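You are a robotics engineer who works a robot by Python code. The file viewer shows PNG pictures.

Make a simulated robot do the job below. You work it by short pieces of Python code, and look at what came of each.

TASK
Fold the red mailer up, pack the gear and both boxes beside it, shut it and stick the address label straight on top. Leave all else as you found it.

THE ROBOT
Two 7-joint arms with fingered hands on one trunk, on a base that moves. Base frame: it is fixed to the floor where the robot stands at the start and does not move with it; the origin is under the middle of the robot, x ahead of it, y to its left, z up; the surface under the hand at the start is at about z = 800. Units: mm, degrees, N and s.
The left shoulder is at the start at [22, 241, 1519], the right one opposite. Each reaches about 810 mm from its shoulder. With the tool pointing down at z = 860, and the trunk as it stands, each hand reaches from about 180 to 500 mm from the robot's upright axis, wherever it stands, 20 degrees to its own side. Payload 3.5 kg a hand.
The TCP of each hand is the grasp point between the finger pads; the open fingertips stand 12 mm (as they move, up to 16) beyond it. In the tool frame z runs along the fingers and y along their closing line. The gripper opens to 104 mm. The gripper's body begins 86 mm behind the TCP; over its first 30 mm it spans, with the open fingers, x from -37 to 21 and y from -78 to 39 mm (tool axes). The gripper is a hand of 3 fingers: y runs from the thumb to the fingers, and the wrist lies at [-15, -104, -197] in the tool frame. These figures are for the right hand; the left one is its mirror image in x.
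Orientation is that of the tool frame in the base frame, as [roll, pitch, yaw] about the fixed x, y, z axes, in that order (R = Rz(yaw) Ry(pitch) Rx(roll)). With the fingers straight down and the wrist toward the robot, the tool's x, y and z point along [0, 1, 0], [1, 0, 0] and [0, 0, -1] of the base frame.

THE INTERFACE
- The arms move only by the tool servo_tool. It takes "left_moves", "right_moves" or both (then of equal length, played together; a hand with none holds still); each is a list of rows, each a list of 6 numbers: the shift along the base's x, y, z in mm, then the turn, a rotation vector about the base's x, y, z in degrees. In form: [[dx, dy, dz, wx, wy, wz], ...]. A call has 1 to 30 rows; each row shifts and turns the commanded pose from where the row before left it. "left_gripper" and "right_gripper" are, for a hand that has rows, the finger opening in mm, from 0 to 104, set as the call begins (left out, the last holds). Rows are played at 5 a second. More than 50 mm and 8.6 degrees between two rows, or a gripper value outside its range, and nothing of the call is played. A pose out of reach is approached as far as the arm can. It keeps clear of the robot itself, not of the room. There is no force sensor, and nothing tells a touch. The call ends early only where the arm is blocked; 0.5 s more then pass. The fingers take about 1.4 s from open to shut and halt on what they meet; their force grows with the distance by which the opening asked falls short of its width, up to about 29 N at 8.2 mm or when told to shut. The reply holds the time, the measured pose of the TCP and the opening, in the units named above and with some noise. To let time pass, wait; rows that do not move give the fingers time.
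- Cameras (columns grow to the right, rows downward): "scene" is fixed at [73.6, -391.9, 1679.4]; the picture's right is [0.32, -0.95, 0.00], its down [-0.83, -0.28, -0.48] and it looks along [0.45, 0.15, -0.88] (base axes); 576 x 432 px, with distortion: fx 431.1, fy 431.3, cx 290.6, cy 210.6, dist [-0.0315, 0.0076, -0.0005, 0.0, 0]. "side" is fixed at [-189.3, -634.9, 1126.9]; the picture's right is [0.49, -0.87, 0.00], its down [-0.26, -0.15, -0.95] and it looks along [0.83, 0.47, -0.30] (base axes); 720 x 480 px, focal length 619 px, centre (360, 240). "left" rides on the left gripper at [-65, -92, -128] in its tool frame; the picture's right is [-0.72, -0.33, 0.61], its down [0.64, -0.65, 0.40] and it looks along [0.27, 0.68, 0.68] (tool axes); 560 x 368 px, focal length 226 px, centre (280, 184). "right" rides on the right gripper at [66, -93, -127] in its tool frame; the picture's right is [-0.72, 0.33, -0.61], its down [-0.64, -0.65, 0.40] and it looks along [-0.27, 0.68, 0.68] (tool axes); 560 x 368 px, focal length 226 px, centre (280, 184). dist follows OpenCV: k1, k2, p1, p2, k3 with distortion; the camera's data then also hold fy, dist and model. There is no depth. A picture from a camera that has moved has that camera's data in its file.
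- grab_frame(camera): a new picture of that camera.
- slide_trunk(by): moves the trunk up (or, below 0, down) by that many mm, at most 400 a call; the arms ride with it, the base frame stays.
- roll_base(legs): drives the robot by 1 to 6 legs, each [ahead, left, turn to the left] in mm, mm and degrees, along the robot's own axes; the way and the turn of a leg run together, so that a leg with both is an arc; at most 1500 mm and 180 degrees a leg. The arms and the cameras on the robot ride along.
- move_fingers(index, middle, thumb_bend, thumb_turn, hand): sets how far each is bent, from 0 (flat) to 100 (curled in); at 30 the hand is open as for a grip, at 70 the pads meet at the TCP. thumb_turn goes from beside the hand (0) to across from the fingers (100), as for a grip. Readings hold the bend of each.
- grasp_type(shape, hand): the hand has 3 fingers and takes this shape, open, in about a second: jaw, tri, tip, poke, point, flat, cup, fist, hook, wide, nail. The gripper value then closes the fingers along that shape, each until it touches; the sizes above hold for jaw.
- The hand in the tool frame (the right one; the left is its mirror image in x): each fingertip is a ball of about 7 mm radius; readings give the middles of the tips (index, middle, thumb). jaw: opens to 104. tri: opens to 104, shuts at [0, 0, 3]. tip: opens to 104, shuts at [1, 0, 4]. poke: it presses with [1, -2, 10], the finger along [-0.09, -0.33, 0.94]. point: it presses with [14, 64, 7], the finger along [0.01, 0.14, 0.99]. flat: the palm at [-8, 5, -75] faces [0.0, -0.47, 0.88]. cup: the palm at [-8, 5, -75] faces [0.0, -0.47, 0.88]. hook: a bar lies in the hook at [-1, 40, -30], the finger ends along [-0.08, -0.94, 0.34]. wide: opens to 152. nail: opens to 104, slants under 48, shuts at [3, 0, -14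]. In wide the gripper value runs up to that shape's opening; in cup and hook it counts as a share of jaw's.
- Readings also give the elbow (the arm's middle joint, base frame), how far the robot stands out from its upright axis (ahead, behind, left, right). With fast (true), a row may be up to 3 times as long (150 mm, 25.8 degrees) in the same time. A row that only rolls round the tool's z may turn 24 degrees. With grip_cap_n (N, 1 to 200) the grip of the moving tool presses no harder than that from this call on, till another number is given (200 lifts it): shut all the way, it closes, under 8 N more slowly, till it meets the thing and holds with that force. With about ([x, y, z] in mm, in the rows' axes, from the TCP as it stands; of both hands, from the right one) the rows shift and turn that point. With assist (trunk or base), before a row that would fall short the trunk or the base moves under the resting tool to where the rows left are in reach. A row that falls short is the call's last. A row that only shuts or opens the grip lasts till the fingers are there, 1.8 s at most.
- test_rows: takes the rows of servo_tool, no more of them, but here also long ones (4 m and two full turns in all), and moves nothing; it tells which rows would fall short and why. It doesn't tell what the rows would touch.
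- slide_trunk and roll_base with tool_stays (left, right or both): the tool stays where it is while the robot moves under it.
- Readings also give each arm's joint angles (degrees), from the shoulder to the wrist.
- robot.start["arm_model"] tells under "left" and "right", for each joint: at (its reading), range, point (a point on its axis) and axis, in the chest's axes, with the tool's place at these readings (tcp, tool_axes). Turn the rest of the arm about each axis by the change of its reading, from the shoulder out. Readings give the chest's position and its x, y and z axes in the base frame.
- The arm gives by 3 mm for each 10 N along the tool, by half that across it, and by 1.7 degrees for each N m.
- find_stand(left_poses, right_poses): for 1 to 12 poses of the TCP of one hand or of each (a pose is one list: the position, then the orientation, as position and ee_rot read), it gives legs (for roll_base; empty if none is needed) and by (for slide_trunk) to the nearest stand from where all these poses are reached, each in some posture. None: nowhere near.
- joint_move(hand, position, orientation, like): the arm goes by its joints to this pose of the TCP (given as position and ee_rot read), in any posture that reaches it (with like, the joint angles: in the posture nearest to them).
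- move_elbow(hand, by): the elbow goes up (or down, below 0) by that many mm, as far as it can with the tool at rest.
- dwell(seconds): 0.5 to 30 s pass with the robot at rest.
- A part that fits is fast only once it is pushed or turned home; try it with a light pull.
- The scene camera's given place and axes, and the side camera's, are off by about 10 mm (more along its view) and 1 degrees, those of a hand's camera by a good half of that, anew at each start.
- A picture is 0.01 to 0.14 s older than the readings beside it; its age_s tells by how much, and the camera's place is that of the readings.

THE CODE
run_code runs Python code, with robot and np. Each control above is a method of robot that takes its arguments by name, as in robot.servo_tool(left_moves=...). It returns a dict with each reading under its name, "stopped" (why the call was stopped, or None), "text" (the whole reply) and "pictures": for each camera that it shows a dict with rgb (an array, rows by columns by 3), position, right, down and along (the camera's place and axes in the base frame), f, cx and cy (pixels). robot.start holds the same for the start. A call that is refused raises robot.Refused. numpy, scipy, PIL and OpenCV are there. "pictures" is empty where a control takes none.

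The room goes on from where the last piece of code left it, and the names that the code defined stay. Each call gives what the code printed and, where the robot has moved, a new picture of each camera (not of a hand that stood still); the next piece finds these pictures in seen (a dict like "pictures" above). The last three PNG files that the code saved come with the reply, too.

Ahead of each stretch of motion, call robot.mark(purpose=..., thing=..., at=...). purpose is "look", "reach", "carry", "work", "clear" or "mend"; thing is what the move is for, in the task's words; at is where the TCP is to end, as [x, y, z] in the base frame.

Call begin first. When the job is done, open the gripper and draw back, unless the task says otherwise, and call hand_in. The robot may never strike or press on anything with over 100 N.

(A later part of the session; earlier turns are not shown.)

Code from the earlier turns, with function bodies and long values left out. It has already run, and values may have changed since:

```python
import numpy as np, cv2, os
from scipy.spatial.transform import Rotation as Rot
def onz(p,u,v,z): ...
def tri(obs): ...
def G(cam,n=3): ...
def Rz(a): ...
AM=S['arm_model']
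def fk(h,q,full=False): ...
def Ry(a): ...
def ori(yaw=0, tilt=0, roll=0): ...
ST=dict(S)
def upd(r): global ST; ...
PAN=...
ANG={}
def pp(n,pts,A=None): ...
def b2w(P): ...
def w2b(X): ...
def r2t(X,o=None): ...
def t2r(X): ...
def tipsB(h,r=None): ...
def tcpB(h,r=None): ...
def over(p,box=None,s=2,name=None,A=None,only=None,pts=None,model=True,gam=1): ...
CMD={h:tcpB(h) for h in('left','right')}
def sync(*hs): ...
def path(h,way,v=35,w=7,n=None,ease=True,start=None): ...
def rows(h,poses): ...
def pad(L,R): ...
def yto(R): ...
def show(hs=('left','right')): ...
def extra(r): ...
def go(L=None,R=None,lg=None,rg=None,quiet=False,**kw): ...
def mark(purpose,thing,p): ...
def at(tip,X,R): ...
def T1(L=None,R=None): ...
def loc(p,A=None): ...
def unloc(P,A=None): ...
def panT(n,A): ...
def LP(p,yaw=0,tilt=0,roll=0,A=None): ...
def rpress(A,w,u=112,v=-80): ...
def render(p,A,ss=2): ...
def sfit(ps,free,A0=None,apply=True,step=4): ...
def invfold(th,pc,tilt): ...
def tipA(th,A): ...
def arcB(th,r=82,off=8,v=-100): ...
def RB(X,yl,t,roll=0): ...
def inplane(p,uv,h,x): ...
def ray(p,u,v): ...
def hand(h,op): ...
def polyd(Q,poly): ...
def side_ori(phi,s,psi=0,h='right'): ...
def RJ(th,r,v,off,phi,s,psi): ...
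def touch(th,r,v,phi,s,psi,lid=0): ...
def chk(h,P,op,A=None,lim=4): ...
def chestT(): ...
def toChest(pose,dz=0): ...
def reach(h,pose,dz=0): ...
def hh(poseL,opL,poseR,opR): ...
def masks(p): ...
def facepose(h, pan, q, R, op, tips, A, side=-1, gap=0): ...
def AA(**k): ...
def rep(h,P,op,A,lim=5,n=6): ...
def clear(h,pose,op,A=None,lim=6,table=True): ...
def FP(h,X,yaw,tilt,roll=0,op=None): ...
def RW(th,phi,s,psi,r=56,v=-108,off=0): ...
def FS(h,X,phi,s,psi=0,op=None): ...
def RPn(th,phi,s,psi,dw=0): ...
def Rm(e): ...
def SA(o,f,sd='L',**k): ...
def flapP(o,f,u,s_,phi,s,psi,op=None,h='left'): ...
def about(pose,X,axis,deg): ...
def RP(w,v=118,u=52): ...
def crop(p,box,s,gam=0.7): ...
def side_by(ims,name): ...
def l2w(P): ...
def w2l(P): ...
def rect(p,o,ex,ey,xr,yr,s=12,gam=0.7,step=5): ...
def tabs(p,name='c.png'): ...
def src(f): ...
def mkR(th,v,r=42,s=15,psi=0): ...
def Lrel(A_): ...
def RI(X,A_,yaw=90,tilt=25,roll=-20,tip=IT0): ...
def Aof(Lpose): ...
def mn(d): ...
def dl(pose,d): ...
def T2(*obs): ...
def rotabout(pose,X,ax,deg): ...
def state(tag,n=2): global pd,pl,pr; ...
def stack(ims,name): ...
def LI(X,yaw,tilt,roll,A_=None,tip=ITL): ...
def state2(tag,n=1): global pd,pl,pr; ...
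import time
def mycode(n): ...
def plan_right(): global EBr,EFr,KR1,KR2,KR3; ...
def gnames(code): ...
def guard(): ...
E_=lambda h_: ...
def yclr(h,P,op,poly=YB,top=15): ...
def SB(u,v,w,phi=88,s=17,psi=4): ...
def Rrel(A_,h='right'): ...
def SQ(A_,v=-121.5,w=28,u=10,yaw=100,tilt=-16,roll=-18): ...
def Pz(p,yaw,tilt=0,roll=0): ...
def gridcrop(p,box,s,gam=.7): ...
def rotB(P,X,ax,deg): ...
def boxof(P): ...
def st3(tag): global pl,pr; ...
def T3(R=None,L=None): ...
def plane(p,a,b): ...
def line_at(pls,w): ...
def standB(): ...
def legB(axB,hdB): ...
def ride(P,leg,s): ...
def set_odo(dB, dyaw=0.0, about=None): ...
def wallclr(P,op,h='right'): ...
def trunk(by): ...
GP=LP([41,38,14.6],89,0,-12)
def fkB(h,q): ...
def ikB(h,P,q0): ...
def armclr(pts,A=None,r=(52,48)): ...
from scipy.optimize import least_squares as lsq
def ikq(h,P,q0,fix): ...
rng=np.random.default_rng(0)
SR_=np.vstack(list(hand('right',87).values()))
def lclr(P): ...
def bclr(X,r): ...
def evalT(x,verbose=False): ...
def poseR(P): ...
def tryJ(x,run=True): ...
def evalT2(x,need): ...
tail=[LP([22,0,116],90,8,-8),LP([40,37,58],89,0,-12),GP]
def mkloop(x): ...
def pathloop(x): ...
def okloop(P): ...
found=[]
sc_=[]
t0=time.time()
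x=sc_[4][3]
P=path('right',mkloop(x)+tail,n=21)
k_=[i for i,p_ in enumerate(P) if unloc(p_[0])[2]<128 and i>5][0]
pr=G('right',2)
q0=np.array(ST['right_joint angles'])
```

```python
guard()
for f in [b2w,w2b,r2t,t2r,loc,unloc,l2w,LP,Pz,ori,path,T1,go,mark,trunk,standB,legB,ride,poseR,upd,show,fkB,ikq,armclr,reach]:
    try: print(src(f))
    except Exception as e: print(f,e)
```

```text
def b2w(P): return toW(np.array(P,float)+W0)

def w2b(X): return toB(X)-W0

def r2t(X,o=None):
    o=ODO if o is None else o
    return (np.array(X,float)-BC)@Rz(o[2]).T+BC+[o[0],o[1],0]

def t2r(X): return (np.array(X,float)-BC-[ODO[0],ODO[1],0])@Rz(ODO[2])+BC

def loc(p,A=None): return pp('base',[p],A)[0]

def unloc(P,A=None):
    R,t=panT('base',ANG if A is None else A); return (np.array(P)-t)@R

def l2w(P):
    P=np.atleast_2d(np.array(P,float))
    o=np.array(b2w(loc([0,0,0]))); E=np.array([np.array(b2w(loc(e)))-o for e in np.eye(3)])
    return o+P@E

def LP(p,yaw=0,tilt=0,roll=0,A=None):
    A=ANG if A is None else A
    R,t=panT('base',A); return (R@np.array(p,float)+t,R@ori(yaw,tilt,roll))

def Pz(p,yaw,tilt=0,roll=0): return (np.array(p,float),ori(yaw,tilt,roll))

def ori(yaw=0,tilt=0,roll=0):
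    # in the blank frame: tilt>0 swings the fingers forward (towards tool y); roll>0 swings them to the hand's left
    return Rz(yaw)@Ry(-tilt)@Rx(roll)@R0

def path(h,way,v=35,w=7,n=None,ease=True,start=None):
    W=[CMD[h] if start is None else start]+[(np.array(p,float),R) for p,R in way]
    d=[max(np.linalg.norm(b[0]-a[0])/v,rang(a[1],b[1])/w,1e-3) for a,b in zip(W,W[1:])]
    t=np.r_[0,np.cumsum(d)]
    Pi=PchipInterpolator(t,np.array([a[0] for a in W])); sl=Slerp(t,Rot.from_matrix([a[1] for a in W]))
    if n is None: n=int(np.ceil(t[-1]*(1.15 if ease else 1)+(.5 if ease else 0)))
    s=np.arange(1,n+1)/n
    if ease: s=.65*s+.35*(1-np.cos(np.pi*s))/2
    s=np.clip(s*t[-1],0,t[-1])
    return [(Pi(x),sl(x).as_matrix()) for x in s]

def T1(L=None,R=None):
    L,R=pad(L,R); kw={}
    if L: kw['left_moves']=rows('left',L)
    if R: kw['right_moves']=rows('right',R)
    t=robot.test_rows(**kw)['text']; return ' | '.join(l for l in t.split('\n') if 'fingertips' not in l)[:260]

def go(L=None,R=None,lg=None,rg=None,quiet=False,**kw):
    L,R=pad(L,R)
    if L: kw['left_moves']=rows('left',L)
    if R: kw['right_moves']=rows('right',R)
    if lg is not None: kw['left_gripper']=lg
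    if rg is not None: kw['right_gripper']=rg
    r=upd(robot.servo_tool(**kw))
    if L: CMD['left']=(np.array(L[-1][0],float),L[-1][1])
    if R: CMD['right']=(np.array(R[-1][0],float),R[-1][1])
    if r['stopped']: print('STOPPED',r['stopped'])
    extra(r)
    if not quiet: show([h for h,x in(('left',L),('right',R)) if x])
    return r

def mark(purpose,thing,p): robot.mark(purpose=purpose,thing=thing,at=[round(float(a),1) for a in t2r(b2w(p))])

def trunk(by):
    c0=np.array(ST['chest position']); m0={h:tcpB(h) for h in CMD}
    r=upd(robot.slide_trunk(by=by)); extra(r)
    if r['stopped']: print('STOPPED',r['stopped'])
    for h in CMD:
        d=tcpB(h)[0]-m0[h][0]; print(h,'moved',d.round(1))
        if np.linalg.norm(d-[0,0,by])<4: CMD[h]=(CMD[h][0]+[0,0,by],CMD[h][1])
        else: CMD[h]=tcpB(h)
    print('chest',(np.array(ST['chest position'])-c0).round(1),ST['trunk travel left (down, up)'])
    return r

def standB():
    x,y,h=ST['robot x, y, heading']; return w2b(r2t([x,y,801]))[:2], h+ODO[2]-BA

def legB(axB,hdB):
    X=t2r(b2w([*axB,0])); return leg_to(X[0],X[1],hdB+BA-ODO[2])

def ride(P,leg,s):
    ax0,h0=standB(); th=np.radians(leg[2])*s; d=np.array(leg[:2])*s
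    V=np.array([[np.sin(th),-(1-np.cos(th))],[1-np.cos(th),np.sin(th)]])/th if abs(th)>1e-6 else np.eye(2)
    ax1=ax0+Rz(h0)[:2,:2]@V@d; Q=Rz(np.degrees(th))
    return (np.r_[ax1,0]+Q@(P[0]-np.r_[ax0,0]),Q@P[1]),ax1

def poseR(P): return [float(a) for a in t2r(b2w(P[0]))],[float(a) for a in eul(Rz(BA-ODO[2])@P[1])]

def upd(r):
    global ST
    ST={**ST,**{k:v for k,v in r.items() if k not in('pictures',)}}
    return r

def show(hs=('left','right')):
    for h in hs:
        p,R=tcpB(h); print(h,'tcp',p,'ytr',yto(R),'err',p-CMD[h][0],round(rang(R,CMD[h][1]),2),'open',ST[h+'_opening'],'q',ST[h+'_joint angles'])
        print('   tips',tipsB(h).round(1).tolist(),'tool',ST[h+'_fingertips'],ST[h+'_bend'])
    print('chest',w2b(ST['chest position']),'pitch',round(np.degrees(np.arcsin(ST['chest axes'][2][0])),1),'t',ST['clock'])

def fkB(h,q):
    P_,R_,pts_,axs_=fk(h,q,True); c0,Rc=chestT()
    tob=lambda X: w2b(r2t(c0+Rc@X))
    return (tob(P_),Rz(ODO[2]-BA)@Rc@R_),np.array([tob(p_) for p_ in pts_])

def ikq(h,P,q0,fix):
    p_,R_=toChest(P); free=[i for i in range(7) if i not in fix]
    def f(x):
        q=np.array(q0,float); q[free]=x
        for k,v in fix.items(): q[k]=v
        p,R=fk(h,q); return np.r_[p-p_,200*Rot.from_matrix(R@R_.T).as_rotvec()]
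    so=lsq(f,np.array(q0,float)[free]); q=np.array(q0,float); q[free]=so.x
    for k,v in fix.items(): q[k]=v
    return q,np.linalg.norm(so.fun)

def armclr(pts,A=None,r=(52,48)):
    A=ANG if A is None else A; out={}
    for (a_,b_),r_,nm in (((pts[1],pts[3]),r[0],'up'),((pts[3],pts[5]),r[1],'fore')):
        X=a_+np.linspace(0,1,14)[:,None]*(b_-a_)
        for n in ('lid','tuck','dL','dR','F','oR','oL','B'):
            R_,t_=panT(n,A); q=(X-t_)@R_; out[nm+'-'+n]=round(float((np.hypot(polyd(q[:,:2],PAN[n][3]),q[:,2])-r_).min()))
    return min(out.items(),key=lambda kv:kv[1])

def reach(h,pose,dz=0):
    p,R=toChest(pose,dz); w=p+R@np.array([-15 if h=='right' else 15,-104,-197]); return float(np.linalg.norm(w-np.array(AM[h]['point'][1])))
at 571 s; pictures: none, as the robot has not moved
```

```python
guard()
for f in [G,over,crop,side_by,stack,rect,clear,chk,rep,hh,hand,fk,toChest,chestT,sync,set_odo,extra,rows,pad,facepose,Rrel,side_ori,sfit,panT,bclr,lclr]:
    try: print(src(f))
    except Exception as e: print(f,e)
print(AM['right'])
print(ANG)
print({k:v for k,v in ST.items() if k!='text'})
```

```text
'dL': 0, 'eBR': 90, 'tuck': 0, 'eBL': 90, 'oL': 90, 'sL': 84, 'iL': 96, 'oR': 90, 'sR': 80, 'iR': 100}
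{'stopped': None, 'clock': 570.8, 'left_position': [116.3, -347.9, 1019.9], 'left_ee_rot': [164.9, -4.9, 44.5], 'left_opening': 9.0, 'left_shape': 'jaw', 'left_bend': [66.0, 66.0, 66.0, 100.0], 'left_fingertips': [[-5.6, 11.9, 3.6], [11.8, 12.6, 4.4], [-0.2, -13.6, 3.2]], 'left_joint angles': [11.1, 14.4, -29.3, 128.5, -128.9, 83.0, 143.2], 'left_elbow': [-228.3, -240.1, 1038.8], 'right_position': [290.3, -425.7, 923.3], 'right_ee_rot': [167.8, 7.2, 161.6], 'right_opening': 84.7, 'right_shape': 'jaw', 'right_bend': [39.0, 38.0, 37.0, 98.0], 'right_fingertips': [[4.8, 48.6, 4.2], [-10.8, 48.9, 4.6], [-0.1, -51.3, 2.7]], 'right_joint angles': [89.5, 44.6, -141.8, 122.6, 164.0, 49.7, -74.9], 'right_elbow': [360.6, -718.8, 1290.9], 'trunk travel left (down, up)': [-424.0, 330.0], 'robot x, y, heading': [-123.3, -540.7, 38.8], 'stands out': [458.0, 240.0, 368.0, 515.0], 'chest position': [-107.5, -528.5, 1329.7], 'chest axes': [[0.7787, 0.6254, -0.0504], [-0.6262, 0.7797, -0.0001], [0.0392, 0.0316, 0.9987]], 'pictures': {'scene': {'position': array([  73.6, -391.9, 1679.4]), 'right': array([ 0.32, -0.95,  0.  ]), 'down': array([-0.83, -0.28, -0.48]), 'along': array([ 0.45,  0.15, -0.88]), 'f': 431.1, 'cx': 290.6, 'cy': 210.6, 'fy': 431.3, 'dist': array([-0.03,  0.01, -0.  ,  0.  ,  0.  ]), 'model': 'radial', 'age_s': 0.108, 'rgb': array([[[114, 102,  94],
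        [115, 104,  96],
        [114, 103,  96],
        ...,
        [220, 209, 190],
        [222, 210, 192],
        [222, 209, 192]],

       [[115, 102,  95],
        [115, 103,  95],
        [115, 103,  94],
        ...,
        [220, 209, 190],
        [220, 208, 190],
        [221, 209, 192]],

       [[117, 104,  96],
        [116, 104,  95],
        [115, 103,  94],
        ...,
        [220, 209, 190],
        [221, 209, 191],
        [220, 208, 191]],

       ...,

       [[181, 203, 200],
        [164, 190, 187],
        [144, 175, 174],
        ...,
        [ 53,  48,  45],
        [ 53,  49,  46],
        [ 53,  49,  46]],

       [[167, 194, 191],
        [149, 179, 177],
        [132, 167, 166],
        ...,
        [ 54,  49,  45],
        [ 54,  50,  46],
        [ 54,  49,  45]],

       [[155, 185, 183],
        [141, 174, 172],
        [126, 164, 163],
        ...,
        [ 54,  50,  46],
        [ 55,  50,  46],
        [ 55,  49,  46]]], shape=(432, 576, 3), dtype=uint8)}, 'right': {'position': array([ 277. , -393.5, 1158.9]), 'right': array([ 0.33, -0.72,  0.62]), 'down': array([-0.65, -0.64, -0.4 ]), 'along': array([ 0.68, -0.27, -0.68]), 'f': 226.3, 'cx': 280.0, 'cy': 184.0, 'age_s': 0.042, 'rgb': array([[[136, 154, 163],
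        [135, 153, 163],
        [136, 152, 163],
        ...,
        [201, 197, 177],
        [203, 198, 179],
        [203, 197, 179]],

       [[136, 153, 164],
        [135, 152, 163],
        [137, 153, 165],
        ...,
        [203, 197, 178],
        [203, 196, 178],
        [203, 196, 178]],

       [[137, 154, 165],
        [137, 154, 165],
        [137, 153, 165],
        ...,
        [203, 197, 178],
        [203, 196, 179],
        [203, 195, 179]],

       ...,

       [[191,  83,  70],
        [192,  83,  70],
        [194,  84,  71],
        ...,
        [ 40,  46,  47],
        [ 38,  45,  46],
        [ 38,  46,  47]],

       [[193,  83,  71],
        [194,  84,  72],
        [196,  85,  73],
        ...,
        [ 38,  46,  46],
        [ 38,  47,  47],
        [ 38,  47,  48]],

       [[193,  83,  72],
        [196,  86,  74],
        [197,  86,  74],
        ...,
        [ 38,  46,  46],
        [ 37,  47,  46],
        [ 38,  48,  48]]], shape=(368, 560, 3), dtype=uint8)}, 'left': {'position': array([ 188.7, -105.7, 1182.5]), 'right': array([-0.33, -0.72, -0.61]), 'down': array([-0.65,  0.64, -0.4 ]), 'along': array([ 0.68,  0.27, -0.68]), 'f': 226.3, 'cx': 280.0, 'cy': 184.0, 'age_s': 0.045, 'rgb': array([[[ 85,  77,  73],
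        [ 85,  78,  74],
        [ 86,  80,  74],
        ...,
        [218,  90,  78],
        [221,  92,  81],
        [220,  91,  81]],

       [[ 86,  78,  73],
        [ 86,  79,  74],
        [ 84,  78,  72],
        ...,
        [221,  92,  81],
        [223,  94,  83],
        [225,  97,  85]],

       [[ 85,  77,  73],
        [ 86,  79,  74],
        [ 85,  79,  73],
        ...,
        [224,  96,  84],
        [223,  96,  84],
        [225,  98,  85]],

       ...,

       [[ 41,  54,  56],
        [ 41,  55,  57],
        [ 41,  56,  58],
        ...,
        [ 21,  50,  53],
        [ 44,  70,  72],
        [ 42,  66,  68]],

       [[ 42,  55,  57],
        [ 40,  53,  56],
        [ 39,  53,  55],
        ...,
        [ 34,  67,  71],
        [  0,  21,  24],
        [ 18,  48,  51]],

       [[ 44,  56,  58],
        [ 40,  53,  56],
        [ 39,  53,  55],
        ...,
        [ 66, 106, 111],
        [ 61, 102, 106],
        [ 96, 140, 144]]], shape=(368, 560, 3), dtype=uint8)}, 'side': {'position': array([-189.3, -634.9, 1126.9]), 'right': array([ 0.49, -0.87,  0.  ]), 'down': array([-0.26, -0.15, -0.95]), 'along': array([ 0.83,  0.47, -0.3 ]), 'f': 618.6, 'cx': 360.0, 'cy': 240.0, 'age_s': 0.095, 'rgb': array([[[105, 101, 100],
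        [ 68,  67,  67],
        [ 50,  52,  52],
        ...,
        [244, 240, 229],
        [244, 240, 229],
        [243, 240, 229]],

       [[ 32,  27,  24],
        [ 87,  85,  83],
        [ 62,  62,  62],
        ...,
        [244, 240, 230],
        [244, 241, 230],
        [243, 240, 229]],

       [[213, 204, 199],
        [ 65,  59,  55],
        [ 70,  67,  64],
        ...,
        [245, 241, 230],
        [245, 242, 230],
        [244, 241, 230]],

       ...,

       [[100,  96,  95],
        [102,  98,  96],
        [100,  96,  93],
        ...,
        [182, 209, 233],
        [183, 209, 234],
        [187, 212, 236]],

       [[102,  99,  96],
        [102,  98,  96],
        [101,  97,  95],
        ...,
        [182, 209, 233],
        [183, 209, 234],
        [184, 209, 234]],

       [[104, 100,  98],
        [104,  99,  97],
        [103,  98,  96],
        ...,
        [180, 207, 231],
        [183, 209, 234],
        [183, 209, 234]]], shape=(480, 720, 3), dtype=uint8)}}, 'arm_model': {'left': {'at': [8.57, 3.72, -68.19, 102.27, -25.12, -87.73, 66.89], 'range': [[-66.0, 170.0], [-23.0, 147.0], [-147.0, 147.0], [2.0, 144.0], [-164.0, 164.0], [-115.0, 115.0], [-172.0, 172.0]], 'point': [[20.0, 173.5, 0.0], [20.0, 240.5, 0.0], [33.5, 246.4, -89.3], [75.7, 233.5, -297.7], [112.1, 147.7, -307.1], [175.7, -26.3, -268.2], [209.0, -26.2, -312.0]], 'axis': [[0.0, -1.0, 0.0], [0.9888, 0.0, 0.149], [-0.1487, -0.0649, 0.9867], [-0.9145, -0.3707, -0.1622], [-0.3361, 0.9191, -0.2057], [-0.7323, -0.3924, -0.5565], [-0.605, 0.0, 0.7962]], 'slides': [False, False, False, False, False, False, False], 'tcp': [281.0, -41.3, -465.0], 'tool_axes': [[0.0002, 1.0, 0.0002], [1.0, -0.0002, 0.004], [0.004, 0.0002, -1.0]]}, 'right': {'at': [-12.0, 33.44, 12.46, 91.63, 42.33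, -49.73, -12.39], 'range': [[-66.0, 170.0], [-23.0, 147.0], [-147.0, 147.0], [2.0, 144.0], [-164.0, 164.0], [-115.0, 115.0], [-172.0, 172.0]], 'point': [[20.0, -173.5, 0.0], [20.0, -240.5, 0.0], [4.3, -290.4, -73.8], [-4.2, -411.9, -248.7], [79.3, -442.5, -277.8], [265.7, -473.7, -289.8], [299.0, -473.7, -333.6]], 'axis': [[0.0, -1.0, 0.0], [-0.9781, 0.0, 0.2079], [-0.1735, -0.5511, -0.8162], [-0.0992, -0.8148, 0.5713], [0.9844, -0.1644, -0.0634], [-0.1714, -0.9768, -0.1287], [0.6051, -0.0013, -0.7961]], 'slides': [False, False, False, False, False, False, False], 'tcp': [370.9, -458.8, -486.7], 'tool_axes': [[0.0005, 1.0, -0.0012], [1.0, -0.0005, 0.0041], [0.0041, -0.0012, -1.0]]}}, 'left hand out of reach, approached as far as the arm can': 'row 1', "left joints allow a turn about the tool's z of": [210.0, -30.0], "right joints allow a turn about the tool's z of": [0.0, -270.0], 'taken': ''}
at 571 s; pictures: none, as the robot has not moved
```

```python
guard()
for f in [G,over,crop,side_by,stack,rect,clear,chk,rep,hh,hand,fk,toChest,chestT,sync,set_odo,extra,rows,pad]:
    try: print(src(f))
    except Exception as e: print(f,e)
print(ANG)
```

```text
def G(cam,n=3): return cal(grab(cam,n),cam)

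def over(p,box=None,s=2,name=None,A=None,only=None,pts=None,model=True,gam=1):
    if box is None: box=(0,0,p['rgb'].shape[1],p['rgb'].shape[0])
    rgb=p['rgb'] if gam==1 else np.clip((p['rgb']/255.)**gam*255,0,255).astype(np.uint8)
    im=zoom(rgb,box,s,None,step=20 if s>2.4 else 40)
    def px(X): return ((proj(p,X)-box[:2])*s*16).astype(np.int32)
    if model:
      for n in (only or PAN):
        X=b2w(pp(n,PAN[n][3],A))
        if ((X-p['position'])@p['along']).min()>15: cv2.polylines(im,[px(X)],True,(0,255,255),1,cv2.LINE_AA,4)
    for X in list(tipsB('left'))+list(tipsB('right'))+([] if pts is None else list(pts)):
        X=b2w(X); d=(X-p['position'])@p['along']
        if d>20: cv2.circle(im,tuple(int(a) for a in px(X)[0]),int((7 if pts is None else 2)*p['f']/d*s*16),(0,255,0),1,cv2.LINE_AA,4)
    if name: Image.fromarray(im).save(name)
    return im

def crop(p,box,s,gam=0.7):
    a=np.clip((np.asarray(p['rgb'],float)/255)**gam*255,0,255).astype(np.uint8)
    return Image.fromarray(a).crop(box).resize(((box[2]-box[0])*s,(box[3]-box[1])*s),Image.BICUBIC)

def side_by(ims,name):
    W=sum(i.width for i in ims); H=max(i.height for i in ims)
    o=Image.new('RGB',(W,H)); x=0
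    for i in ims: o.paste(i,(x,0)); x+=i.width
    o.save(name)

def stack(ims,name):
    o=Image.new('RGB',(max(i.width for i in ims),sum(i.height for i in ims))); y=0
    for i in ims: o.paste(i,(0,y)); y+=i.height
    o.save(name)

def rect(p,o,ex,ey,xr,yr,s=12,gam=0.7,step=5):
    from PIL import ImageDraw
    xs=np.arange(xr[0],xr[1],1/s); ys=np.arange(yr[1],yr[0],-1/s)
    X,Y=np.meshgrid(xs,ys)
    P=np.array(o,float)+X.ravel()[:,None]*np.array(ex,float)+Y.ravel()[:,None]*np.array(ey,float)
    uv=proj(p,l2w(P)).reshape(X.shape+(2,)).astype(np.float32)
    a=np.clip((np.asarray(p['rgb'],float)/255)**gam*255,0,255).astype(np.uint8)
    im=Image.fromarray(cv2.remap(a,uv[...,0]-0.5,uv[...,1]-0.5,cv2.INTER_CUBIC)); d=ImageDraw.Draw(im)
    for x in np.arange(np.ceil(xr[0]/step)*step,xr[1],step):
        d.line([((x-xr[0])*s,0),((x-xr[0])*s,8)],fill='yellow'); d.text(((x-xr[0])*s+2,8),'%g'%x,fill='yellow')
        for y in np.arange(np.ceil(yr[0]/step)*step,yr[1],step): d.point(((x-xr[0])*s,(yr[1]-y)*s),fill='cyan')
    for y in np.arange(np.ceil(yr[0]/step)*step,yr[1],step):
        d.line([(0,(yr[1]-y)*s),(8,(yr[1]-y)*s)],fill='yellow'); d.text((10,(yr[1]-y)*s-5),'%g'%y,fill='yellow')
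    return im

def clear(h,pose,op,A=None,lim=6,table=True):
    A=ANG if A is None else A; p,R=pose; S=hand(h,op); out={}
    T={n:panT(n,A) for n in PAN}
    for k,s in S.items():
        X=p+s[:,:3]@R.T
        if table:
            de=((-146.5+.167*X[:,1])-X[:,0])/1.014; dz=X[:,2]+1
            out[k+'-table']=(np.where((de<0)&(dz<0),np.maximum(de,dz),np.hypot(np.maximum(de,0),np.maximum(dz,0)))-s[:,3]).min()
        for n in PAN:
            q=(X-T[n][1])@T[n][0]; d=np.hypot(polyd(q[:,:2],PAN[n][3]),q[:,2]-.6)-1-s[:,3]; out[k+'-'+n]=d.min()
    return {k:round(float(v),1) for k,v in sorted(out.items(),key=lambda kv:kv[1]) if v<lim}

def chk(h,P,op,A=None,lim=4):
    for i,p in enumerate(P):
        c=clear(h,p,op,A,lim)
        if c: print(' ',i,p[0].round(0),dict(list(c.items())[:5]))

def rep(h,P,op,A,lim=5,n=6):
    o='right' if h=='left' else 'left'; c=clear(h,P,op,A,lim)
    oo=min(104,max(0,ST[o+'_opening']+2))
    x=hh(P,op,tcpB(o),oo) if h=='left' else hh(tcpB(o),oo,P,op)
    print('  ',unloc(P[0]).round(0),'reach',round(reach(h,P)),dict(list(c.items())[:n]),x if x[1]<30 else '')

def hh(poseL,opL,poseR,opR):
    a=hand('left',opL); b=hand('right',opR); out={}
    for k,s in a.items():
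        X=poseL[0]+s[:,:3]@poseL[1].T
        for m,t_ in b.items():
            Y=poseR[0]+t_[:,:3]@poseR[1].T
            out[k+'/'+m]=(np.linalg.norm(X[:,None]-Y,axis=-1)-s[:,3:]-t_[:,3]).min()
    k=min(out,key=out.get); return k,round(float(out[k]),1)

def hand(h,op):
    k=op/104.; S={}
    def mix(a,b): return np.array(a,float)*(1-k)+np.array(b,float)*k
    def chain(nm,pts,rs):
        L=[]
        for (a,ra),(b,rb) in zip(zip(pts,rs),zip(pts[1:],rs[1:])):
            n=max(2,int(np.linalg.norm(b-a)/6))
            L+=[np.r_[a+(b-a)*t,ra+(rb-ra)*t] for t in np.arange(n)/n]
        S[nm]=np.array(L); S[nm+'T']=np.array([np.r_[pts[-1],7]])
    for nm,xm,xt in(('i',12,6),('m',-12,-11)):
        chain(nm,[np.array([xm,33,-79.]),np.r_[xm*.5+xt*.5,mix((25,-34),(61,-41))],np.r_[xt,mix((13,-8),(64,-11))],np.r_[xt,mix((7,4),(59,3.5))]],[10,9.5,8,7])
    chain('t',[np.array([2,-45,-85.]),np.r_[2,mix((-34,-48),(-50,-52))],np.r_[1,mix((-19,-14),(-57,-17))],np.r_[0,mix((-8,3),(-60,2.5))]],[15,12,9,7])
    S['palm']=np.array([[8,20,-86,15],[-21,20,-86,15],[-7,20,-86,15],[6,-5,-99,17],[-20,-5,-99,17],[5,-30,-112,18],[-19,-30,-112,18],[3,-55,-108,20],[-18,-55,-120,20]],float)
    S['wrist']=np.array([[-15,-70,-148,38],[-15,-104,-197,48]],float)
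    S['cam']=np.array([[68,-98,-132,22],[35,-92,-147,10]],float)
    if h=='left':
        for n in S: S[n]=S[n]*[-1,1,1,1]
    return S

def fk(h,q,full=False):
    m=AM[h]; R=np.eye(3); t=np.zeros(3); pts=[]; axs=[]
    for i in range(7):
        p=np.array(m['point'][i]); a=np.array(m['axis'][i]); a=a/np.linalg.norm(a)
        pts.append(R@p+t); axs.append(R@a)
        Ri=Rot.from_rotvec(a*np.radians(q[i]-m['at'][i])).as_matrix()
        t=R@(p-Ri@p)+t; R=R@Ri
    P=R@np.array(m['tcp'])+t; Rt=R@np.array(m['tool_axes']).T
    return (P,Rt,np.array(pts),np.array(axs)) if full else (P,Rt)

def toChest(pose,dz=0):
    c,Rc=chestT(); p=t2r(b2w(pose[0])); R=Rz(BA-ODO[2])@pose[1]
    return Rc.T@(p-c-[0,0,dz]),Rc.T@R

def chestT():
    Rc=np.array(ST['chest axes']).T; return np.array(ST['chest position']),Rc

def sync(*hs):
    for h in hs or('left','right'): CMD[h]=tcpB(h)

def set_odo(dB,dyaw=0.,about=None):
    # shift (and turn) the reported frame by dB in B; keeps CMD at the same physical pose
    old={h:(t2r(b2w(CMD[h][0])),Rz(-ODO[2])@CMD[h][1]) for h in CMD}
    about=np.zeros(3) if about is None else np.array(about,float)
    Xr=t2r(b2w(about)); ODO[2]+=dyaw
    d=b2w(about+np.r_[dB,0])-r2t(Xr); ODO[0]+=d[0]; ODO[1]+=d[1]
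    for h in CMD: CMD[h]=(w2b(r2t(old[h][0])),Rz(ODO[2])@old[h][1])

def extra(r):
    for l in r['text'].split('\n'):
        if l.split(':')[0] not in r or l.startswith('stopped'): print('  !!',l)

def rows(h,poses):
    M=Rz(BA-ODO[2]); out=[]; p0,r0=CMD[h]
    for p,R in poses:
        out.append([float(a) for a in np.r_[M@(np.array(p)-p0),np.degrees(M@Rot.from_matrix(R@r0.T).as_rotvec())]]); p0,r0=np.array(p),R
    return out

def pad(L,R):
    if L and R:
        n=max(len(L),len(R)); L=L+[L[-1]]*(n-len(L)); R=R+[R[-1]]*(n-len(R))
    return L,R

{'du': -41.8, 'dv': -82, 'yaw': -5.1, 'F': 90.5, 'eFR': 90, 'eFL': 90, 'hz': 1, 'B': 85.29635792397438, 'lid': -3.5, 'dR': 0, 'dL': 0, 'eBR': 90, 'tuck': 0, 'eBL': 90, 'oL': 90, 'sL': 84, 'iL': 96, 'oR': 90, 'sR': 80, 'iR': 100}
at 571 s; pictures: none, as the robot has not moved
```

```python
guard()
for f in [facepose,Rrel,side_ori,sfit,panT,bclr,lclr,at,dl,rotabout,AA,pp,tri,onz,tcpB,tipsB,yto]:
    try: print(src(f))
    except Exception as e: print(f,e)
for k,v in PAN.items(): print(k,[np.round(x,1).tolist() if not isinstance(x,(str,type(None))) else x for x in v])
```

```text
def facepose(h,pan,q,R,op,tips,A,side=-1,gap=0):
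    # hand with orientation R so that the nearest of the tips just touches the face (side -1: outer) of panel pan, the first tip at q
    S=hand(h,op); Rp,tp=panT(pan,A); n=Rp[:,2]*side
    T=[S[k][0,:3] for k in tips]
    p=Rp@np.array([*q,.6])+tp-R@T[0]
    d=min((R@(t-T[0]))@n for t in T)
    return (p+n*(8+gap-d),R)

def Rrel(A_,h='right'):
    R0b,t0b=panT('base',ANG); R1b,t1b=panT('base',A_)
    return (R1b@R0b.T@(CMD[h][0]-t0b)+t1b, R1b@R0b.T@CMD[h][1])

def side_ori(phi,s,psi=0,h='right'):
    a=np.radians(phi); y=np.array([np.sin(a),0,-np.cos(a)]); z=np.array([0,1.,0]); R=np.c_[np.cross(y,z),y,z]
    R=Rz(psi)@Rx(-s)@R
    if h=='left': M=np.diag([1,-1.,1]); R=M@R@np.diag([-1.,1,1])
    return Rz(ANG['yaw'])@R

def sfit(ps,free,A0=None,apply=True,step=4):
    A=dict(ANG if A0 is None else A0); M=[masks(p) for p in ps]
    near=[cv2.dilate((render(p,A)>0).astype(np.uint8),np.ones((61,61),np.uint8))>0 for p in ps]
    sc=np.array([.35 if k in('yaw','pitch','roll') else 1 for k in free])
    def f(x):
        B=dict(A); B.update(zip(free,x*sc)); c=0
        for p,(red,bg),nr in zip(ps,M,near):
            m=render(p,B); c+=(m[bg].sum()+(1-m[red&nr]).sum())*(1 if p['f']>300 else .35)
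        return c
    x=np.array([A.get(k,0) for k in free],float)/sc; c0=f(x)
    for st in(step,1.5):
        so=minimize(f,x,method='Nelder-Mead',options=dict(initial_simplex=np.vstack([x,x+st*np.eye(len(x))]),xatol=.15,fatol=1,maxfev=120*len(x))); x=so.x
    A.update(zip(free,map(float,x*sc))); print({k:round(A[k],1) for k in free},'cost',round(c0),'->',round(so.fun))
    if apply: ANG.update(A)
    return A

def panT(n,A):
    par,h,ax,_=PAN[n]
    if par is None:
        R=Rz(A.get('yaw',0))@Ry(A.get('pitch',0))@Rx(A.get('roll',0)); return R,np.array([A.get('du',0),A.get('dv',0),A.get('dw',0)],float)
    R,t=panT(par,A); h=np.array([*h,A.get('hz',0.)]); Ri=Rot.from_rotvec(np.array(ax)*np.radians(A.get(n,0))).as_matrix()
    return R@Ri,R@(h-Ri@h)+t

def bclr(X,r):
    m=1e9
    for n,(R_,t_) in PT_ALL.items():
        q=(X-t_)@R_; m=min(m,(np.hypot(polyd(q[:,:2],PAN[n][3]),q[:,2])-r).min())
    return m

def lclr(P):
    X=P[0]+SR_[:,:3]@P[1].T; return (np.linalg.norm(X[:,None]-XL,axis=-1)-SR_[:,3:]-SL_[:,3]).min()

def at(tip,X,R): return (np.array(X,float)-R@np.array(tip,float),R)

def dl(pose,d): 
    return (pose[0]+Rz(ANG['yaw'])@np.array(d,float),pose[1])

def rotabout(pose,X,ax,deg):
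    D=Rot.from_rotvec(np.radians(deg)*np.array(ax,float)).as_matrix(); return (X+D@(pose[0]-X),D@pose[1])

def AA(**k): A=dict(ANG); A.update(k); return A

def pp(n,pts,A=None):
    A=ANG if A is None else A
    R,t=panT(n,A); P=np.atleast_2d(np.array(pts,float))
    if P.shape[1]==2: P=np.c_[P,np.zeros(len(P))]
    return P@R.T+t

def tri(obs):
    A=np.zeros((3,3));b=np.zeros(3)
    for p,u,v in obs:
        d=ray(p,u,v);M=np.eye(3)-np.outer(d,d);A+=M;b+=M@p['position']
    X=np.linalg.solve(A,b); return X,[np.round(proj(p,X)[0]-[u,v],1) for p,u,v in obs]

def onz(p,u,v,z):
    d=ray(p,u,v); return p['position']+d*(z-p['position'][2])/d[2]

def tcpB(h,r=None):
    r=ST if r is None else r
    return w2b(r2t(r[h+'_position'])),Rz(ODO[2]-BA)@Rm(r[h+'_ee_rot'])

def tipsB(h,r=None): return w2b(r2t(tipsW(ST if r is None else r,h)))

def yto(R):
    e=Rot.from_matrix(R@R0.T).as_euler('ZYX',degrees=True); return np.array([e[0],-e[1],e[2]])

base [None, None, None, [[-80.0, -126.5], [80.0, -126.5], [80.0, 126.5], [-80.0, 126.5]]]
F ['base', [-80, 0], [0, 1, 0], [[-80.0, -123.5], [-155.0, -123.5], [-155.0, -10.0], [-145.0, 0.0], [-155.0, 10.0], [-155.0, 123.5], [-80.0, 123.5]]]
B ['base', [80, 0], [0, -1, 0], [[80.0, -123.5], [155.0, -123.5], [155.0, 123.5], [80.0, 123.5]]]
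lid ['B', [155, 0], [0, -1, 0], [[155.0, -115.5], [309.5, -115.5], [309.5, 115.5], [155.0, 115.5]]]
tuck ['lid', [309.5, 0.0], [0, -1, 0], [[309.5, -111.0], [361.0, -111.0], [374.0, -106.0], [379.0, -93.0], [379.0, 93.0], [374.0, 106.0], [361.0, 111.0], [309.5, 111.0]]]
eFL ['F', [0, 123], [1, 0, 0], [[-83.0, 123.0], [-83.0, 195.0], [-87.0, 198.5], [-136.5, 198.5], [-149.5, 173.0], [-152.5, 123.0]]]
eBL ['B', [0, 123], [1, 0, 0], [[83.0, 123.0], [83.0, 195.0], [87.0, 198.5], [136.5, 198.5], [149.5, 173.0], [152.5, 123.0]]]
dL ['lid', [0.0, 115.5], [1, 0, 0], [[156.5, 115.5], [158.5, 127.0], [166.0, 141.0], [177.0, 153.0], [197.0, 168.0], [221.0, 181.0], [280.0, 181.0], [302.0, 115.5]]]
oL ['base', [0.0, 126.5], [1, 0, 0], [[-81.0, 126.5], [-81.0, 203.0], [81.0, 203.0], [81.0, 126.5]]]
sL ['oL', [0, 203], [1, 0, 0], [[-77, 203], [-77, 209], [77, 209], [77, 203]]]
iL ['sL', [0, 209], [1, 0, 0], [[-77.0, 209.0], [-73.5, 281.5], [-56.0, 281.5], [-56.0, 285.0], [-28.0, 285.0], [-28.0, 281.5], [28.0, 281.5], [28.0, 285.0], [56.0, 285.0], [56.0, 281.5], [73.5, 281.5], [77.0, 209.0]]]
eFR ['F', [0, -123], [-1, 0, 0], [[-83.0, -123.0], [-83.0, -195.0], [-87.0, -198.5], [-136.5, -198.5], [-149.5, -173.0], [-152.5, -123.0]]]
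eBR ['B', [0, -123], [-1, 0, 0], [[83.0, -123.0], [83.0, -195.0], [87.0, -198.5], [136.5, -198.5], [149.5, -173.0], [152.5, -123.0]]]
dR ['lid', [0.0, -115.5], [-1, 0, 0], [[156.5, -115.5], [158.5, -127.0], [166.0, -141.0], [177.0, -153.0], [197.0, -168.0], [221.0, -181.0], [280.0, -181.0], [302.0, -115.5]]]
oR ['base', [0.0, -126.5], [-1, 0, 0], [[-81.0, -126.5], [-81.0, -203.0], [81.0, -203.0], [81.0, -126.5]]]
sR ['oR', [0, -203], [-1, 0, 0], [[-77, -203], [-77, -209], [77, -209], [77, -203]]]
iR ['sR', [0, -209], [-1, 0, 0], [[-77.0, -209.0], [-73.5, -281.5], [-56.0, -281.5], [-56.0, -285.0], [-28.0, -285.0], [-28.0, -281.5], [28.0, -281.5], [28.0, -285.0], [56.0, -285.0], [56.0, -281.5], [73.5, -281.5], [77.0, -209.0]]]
at 571 s; pictures: none, as the robot has not moved
```

```python
guard()
ps=G('scene'); pr=G('right'); pl=G('left')
over(ps,s=2,name='a.png'); over(pr,s=2,name='b.png'); over(pl,s=2,name='c.png')
show()
```

```text
left tcp [-214.18  -57.93  218.9 ] ytr [-33.62  15.04   5.07] err [-0.5  0.4 -1.5] 0.1 open 9.0 q [11.1, 14.4, -29.3, 128.5, -128.9, 83.0, 143.2]
   tips [[-206.6, -69.3, 218.0], [-196.6, -55.0, 218.9], [-224.4, -51.0, 212.3]] tool [[-5.6, 11.9, 3.6], [11.8, 12.6, 4.4], [-0.2, -13.6, 3.2]] [66.0, 66.0, 66.0, 100.0]
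right tcp [-27.01 -93.94 122.3 ] ytr [86.35 12.1  -7.36] err [-2.42 -0.32 -1.75] 0.22 open 84.7 q [89.5, 44.6, -141.8, 122.6, 164.0, 49.7, -74.9]
   tips [[-28.1, -45.2, 127.8], [-12.6, -46.3, 129.4], [-29.7, -143.5, 108.9]] tool [[4.8, 48.6, 4.2], [-10.8, 48.9, 4.6], [-0.1, -51.3, 2.7]] [39.0, 38.0, 37.0, 98.0]
chest [-392.8  -290.26  528.7 ] pitch 2.2 t 570.8
at 571 s; pictures: a.png, b.png, c.png
```

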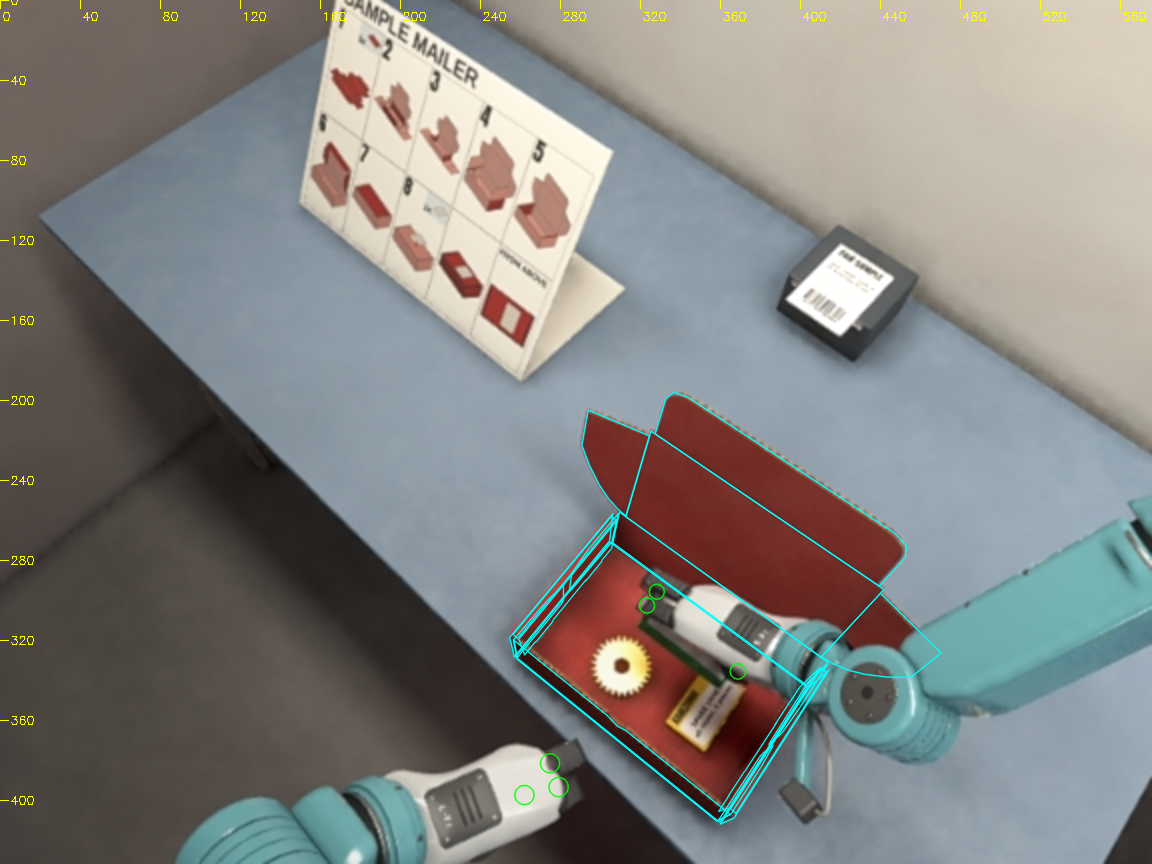

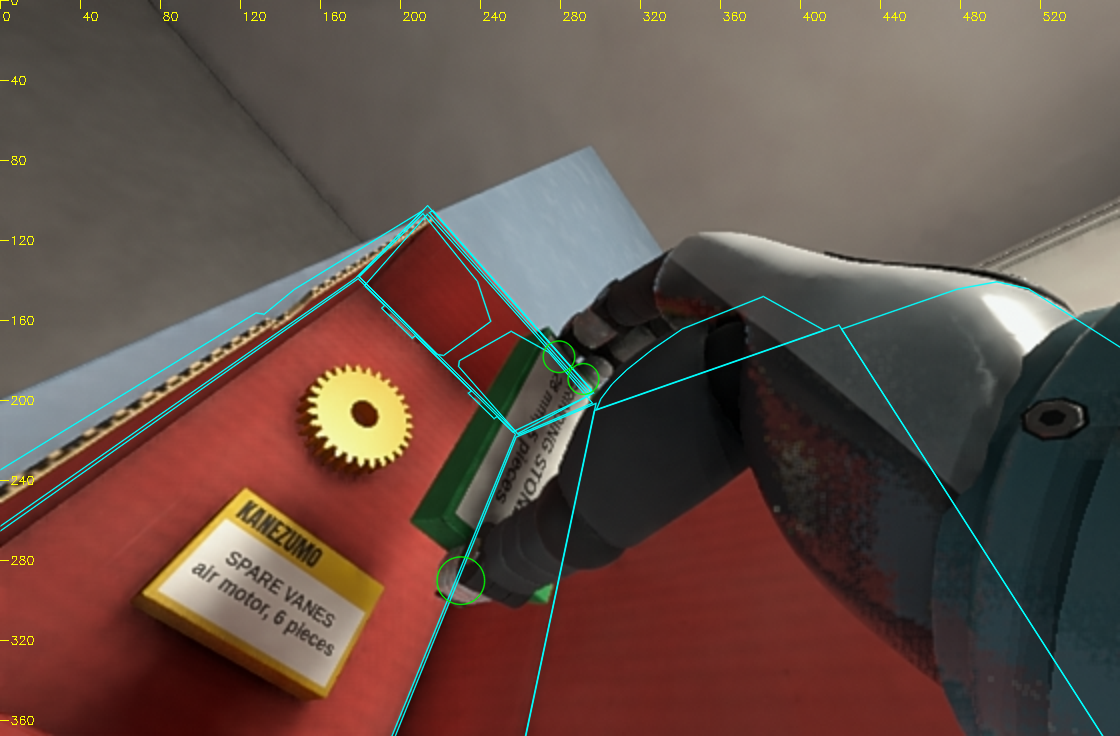

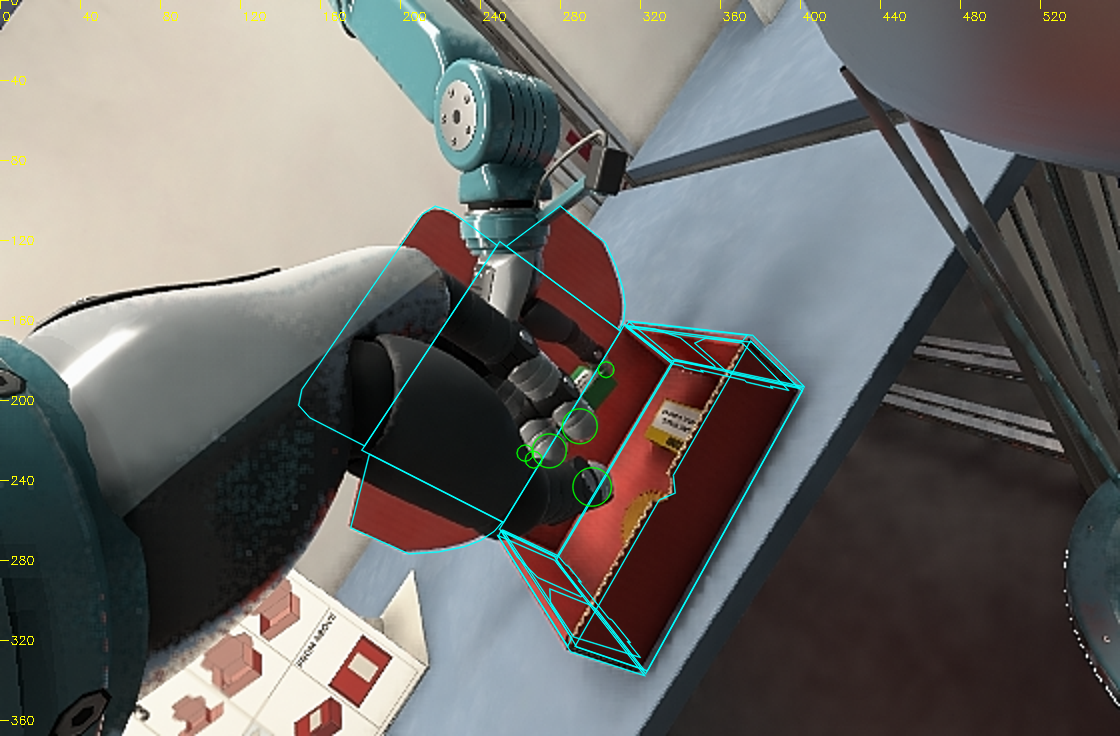

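```python
guard()
def chestAt(axB,hd,w,pitch=2.2):
    R=Rz(hd)@Ry(pitch); return np.r_[np.array(axB,float)+Rz(hd)[:2,:2]@[14,0],w],R
def fam(h,P,C,n=24,full=False):
    # all postures (normal branch) by elbow swivel, for chest C=(c,R) in B
    c,Rc=C; p_,R_=Rc.T@(P[0]-c),Rc.T@P[1]; sg=1 if h=='right' else -1
    out=[]; q=np.array([0,30,0,90,20*sg,-60,0.])
    for q3 in (0,-15,-30,-45,-60,-80,-100,-120,-140,None,15,30,45):
        if q3 is None: q=out[0][0].copy(); continue
        def f(x):
            qq=np.r_[x[:2],q3*sg,x[2:]]; p,R=fk(h,qq); return np.r_[p-p_,200*Rot.from_matrix(R@R_.T).as_rotvec()]
        so=lsq(f,np.r_[q[:2],q[3:]]); q=np.r_[so.x[:2],q3*sg,so.x[2:]]
        if q[5]>0: q[4]+=180; q[5]*=-1; q[6]+=180
        q[4]=(q[4]+180)%360-180; q[6]=(q[6]+180)%360-180
        pts=fk(h,q,True)[2]@Rc.T+c
        out.append((q.copy(),np.linalg.norm(so.fun),pts))
    return sorted(out,key=lambda o:o[0][2]*sg)
def pf(h,P,C):
    for q,e,pts in fam(h,P,C):
        if e<3: print('   q',q.round(0),'flip5,7',round((q[4])%360-180),round((q[6])%360-180),'elbow',unloc(pts[3]).round(0),armclr(pts))
print(AM['left']['axis'][2],AM['right']['axis'][2], standB())
Cn=chestAt(standB()[0],standB()[1],528.7); print(Cn[0])
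Cf=chestAt((-430,-47),-5,500)
print('now, hover'); pf('right',CMD['right'],Cn)
print('facing, hover'); pf('right',CMD['right'],Cf)
print('facing, GP'); pf('right',GP,Cf)
FR0=LP([40,-170,175],0,0,60); print('facing flap R'); pf('right',FR0,Cf)
FL0=LP([40,170,175],0,0,-60); print('facing flap L'); pf('left',FL0,Cf)
```

```text
[-0.1487, -0.0649, 0.9867] [-0.1735, -0.5511, -0.8162] (array([-403.42, -300.35]), np.float64(52.0))
[-394.8  -289.32  528.7 ]
now, hover
   q [  88.   46. -140.  122.  -15.  -48.  103.] flip5,7 165 -77 elbow [ 171. -277.  490.] ('fore-tuck', 63)
   q [  73.   54. -120.  122.   -9.  -45.   85.] flip5,7 171 -95 elbow [ 171. -325.  449.] ('fore-tuck', 64)
   q [  56.   58. -100.  122.   -4.  -44.   70.] flip5,7 176 -110 elbow [ 161. -358.  415.] ('fore-tuck', 65)
   q [ 39.  58. -80. 122.   2. -44.  56.] flip5,7 -178 -124 elbow [ 144. -384.  383.] ('fore-tuck', 66)
   q [ 23.  54. -60. 122.   8. -45.  41.] flip5,7 -172 -139 elbow [ 118. -407.  349.] ('fore-tuck', 66)
   q [ 11.  49. -45. 122.  12. -47.  28.] flip5,7 -168 -152 elbow [  88. -422.  319.] ('fore-tuck', 66)
   q [  1.  39. -30. 122.  17. -50.  11.] flip5,7 -163 -169 elbow [  40. -432.  283.] ('fore-tuck', 66)
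   q [ -7.  23. -15. 122.  22. -56. -11.] flip5,7 -158 169 elbow [ -36. -425.  246.] ('fore-tuck', 66)
   q [-10.   1.   0. 122.  23. -65. -36.] flip5,7 -157 144 elbow [-134. -382.  227.] ('fore-tuck', 66)
   q [ -7. -21.  15. 122.  19. -74. -60.] flip5,7 -161 120 elbow [-215. -310.  243.] ('fore-tuck', 66)
   q [  1. -37.  30. 122.  15. -79. -78.] flip5,7 -165 102 elbow [-253. -242.  279.] ('fore-tuck', 66)
   q [ 11. -47.  45. 122.  10. -82. -92.] flip5,7 -170 88 elbow [-265. -193.  314.] ('fore-tuck', 66)
facing, hover
   q [  97.   20. -140.   97. -132.  -10. -154.] flip5,7 48 26 elbow [ -64. -324.  504.] ('fore-tuck', 66)
   q [  85.   30. -120.   97.  122.  -12.  -60.] flip5,7 -58 120 elbow [ -85. -367.  449.] ('fore-tuck', 66)
   q [  71.   34. -100.   97.   97.  -25.  -46.] flip5,7 -83 134 elbow [-110. -385.  396.] ('fore-tuck', 66)
   q [ 56.  34. -80.  97.  86. -38. -45.] flip5,7 -94 135 elbow [-138. -385.  346.] ('fore-tuck', 66)
   q [ 42.  30. -60.  97.  76. -52. -48.] flip5,7 -104 132 elbow [-170. -367.  296.] ('fore-tuck', 66)
   q [ 32.  23. -45.  97.  69. -63. -52.] flip5,7 -111 128 elbow [-196. -338.  261.] ('fore-tuck', 66)
   q [ 24.  13. -30.  97.  60. -76. -59.] flip5,7 -120 121 elbow [-223. -291.  231.] ('fore-tuck', 66)
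   q [ 18.  -1. -15.  97.  48. -89. -68.] flip5,7 -132 112 elbow [-247. -226.  217.] ('fore-tuck', 66)
   q [  16.  -17.    0.   97.   33. -100.  -81.] flip5,7 -147 99 elbow [-259. -153.  225.] ('fore-tuck', 66)
   q [  18.  -31.   15.   97.   17. -106.  -96.] flip5,7 -163 84 elbow [-258.  -90.  255.] ('fore-tuck', 66)
   q [  24.  -42.   30.   97.    2. -108. -109.] flip5,7 -178 71 elbow [-247.  -48.  292.] ('fore-tuck', 66)
   q [  32.  -50.   45.   97.   -9. -108. -120.] flip5,7 171 60 elbow [-234.  -23.  326.] ('fore-tuck', 66)
facing, GP
   q [  82.    2. -140.   74.   44.   -1.   32.] flip5,7 -136 -148 elbow [ -62. -230.  425.] ('fore-lid', 45)
   q [  72.   10. -120.   74.   78.  -15.  -21.] flip5,7 -102 159 elbow [ -77. -268.  382.] ('fore-lid', 45)
   q [  60.   14. -100.   74.   71.  -28.  -31.] flip5,7 -109 149 elbow [-104. -287.  337.] ('fore-lid', 45)
   q [ 48.  14. -80.  74.  62. -39. -40.] flip5,7 -118 140 elbow [-137. -287.  294.] ('fore-lid', 45)
   q [ 36.  10. -60.  74.  53. -50. -50.] flip5,7 -127 130 elbow [-175. -268.  258.] ('fore-lid', 45)
   q [ 28.   4. -45.  74.  44. -58. -59.] flip5,7 -136 121 elbow [-204. -241.  237.] ('fore-lid', 45)
   q [ 22.  -4. -30.  74.  34. -66. -69.] flip5,7 -146 111 elbow [-231. -203.  226.] ('fore-lid', 45)
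   q [ 18. -14. -15.  74.  24. -71. -80.] flip5,7 -156 100 elbow [-251. -158.  227.] ('fore-lid', 45)
   q [ 16. -25.   0.  74.  12. -75. -91.] flip5,7 -168 89 elbow [-262. -112.  241.] ('fore-lid', 45)
   q [  18.  -35.   15.   74.    1.  -76. -102.] flip5,7 -179 78 elbow [-262.  -73.  265.] ('fore-lid', 45)
   q [  22.  -43.   30.   74.   -8.  -76. -112.] flip5,7 172 68 elbow [-254.  -44.  291.] ('fore-lid', 45)
   q [  28.  -49.   45.   74.  -16.  -74. -120.] flip5,7 164 60 elbow [-243.  -26.  316.] ('fore-lid', 45)
facing flap R
   q [  91.   58. -140.  107.  -91.  -25. -124.] flip5,7 89 56 elbow [-182. -487.  473.] ('fore-dR', 198)
   q [  77.   64. -120.  107.  -99.  -16. -121.] flip5,7 81 59 elbow [-211. -501.  444.] ('fore-dR', 198)
   q [  61.   67. -100.  107. -114.   -9. -111.] flip5,7 66 69 elbow [-233. -506.  419.] ('fore-dR', 198)
   q [  45.   67.  -80.  107. -170.   -4.  -60.] flip5,7 10 120 elbow [-253. -506.  395.] ('fore-dR', 198)
   q [ 29.  64. -60. 107. 117.  -8.   9.] flip5,7 -63 -171 elbow [-273. -501.  369.] ('fore-dR', 198)
   q [ 18.  60. -45. 107. 101. -15.  20.] flip5,7 -79 -160 elbow [-290. -492.  344.] ('fore-dR', 198)
   q [  9.  53. -30. 107.  92. -24.  23.] flip5,7 -88 -157 elbow [-309. -474.  312.] ('fore-dR', 198)
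   q [  2.  42. -15. 107.  84. -37.  22.] flip5,7 -96 -158 elbow [-329. -438.  271.] ('fore-dR', 198)
   q [ -1.  26.   0. 107.  75. -54.  18.] flip5,7 -105 -162 elbow [-341. -373.  227.] ('fore-dR', 198)
   q [  2.   7.  15. 107.  65. -73.  10.] flip5,7 -115 -170 elbow [-330. -285.  201.] ('fore-dR', 198)
   q [  9.  -9.  30. 107.  53. -90.   0.] flip5,7 -127 -180 elbow [-298. -204.  204.] ('fore-oR', 188)
   q [  18.  -22.   45.  107.   41. -102.  -11.] flip5,7 -139 169 elbow [-257. -148.  228.] ('fore-oR', 167)
facing flap L
   q [  91.  -18.  140.  107.  -38. -104.  -87.] flip5,7 142 93 elbow [-65. 164. 471.] ('fore-dL', 189)
   q [  77.  -29.  120.  107.  -21. -113.  -70.] flip5,7 159 110 elbow [-95. 115. 412.] ('fore-dL', 182)
   q [  61.  -34.  100.  107.   -4. -116.  -54.] flip5,7 176 126 elbow [-132.   95.  357.] ('fore-dL', 181)
   q [  45.  -34.   80.  107.   13. -115.  -38.] flip5,7 -167 142 elbow [-173.   95.  308.] ('fore-oL', 179)
   q [  29.  -29.   60.  107.   29. -109.  -23.] flip5,7 -151 157 elbow [-218.  115.  261.] ('fore-oL', 165)
   q [  18.  -22.   45.  107.   41. -102.  -11.] flip5,7 -139 169 elbow [-257.  148.  229.] ('fore-oL', 167)
   q [  9. -10.  30. 107.  53. -90.  -0.] flip5,7 -127 180 elbow [-297.  204.  204.] ('fore-oL', 188)
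   q [  2.   7.  15. 107.  64. -73.  10.] flip5,7 -116 -170 elbow [-330.  284.  200.] ('fore-dL', 198)
   q [ -1.  26.   0. 107.  75. -54.  18.] flip5,7 -105 -162 elbow [-341.  371.  226.] ('fore-dL', 198)
   q [  2.  42. -15. 107.  83. -37.  22.] flip5,7 -97 -158 elbow [-330.  437.  270.] ('fore-dL', 198)
   q [  9.  53. -30. 107.  91. -24.  24.] flip5,7 -89 -156 elbow [-310.  473.  311.] ('fore-dL', 198)
   q [ 18.  60. -45. 107. 100. -15.  21.] flip5,7 -80 -159 elbow [-290.  492.  343.] ('fore-dL', 198)
at 571 s; pictures: none, as the robot has not moved
```

```python
guard()
leg=legB((-430,-47),-5); print(leg)
for s in (0,.25,.5,.75,1):
    PLs,ax=ride(CMD['left'],leg,s); print(s,ax.round(0),unloc(PLs[0]).round(0),hh(PLs,10,CMD['right'],85),clear('left',PLs,10,lim=40))
mark('carry','green box',GP[0])
r=upd(robot.roll_base(legs=[[float(a) for a in leg]],tool_stays='right')); extra(r); print(r['stopped'])
print(standB()); 
sync('left'); show()
print('elbow',unloc(w2b(r2t(ST['right_elbow']))).round(0))
ps=G('scene'); pr=G('right'); pl=G('left'); pd=G('side')
over(ps,(220,160,560,432),s=3,name='a.png'); over(pr,s=2,name='b.png'); over(pd,s=1.5,name='c.png')
```

```text
[79.90146163238681, 253.2482117859809, -57.0]
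0 [-403. -300.] [-173.    8.  220.] ('i/cam', 130.2) {}
0.25 [-434. -242.] [-151.   15.  220.] ('m/palm', 112.7) {}
0.5 [-449. -177.] [-127.   16.  220.] ('m/palm', 90.0) {}
0.75 [-448. -111.] [-104.   11.  220.] ('mT/palm', 67.5) {}
1 [-430.  -47.] [-82.   0. 220.] ('mT/palm', 48.1) {}
None
(array([-428.4 ,  -37.51]), np.float64(-4.300000000000001))
left tcp [-126.34  -57.56  220.8 ] ytr [-89.52  15.04   5.07] err [0. 0. 0.] 0.0 open 9.0 q [11.1, 14.4, -29.3, 128.5, -128.9, 83.0, 143.2]
   tips [[-131.5, -70.2, 219.9], [-114.1, -70.5, 220.8], [-126.4, -45.3, 214.2]] tool [[-5.6, 11.9, 3.6], [11.8, 12.6, 4.4], [-0.2, -13.6, 3.2]] [66.0, 66.0, 66.0, 100.0]
right tcp [-29.76 -77.84 122.3 ] ytr [87.06 11.71 -7.15] err [-5.17 15.78 -1.75] 0.96 open 84.8 q [84.7, 26.6, -125.3, 94.2, 142.0, -7.8, -79.8]
   tips [[-34.6, -29.2, 127.5], [-16.0, -29.9, 129.1], [-31.1, -125.7, 109.2]] tool [[7.9, 48.4, 3.8], [-10.8, 48.9, 4.6], [-0.7, -49.5, 3.2]] [39.0, 38.0, 37.0, 99.0]
chest [-415.77  -44.31  528.1 ] pitch 2.8 t 579.1
elbow [ -76. -339.  474.]
at 579 s; pictures: scene, right, left, side, a.png, b.png, c.png
```

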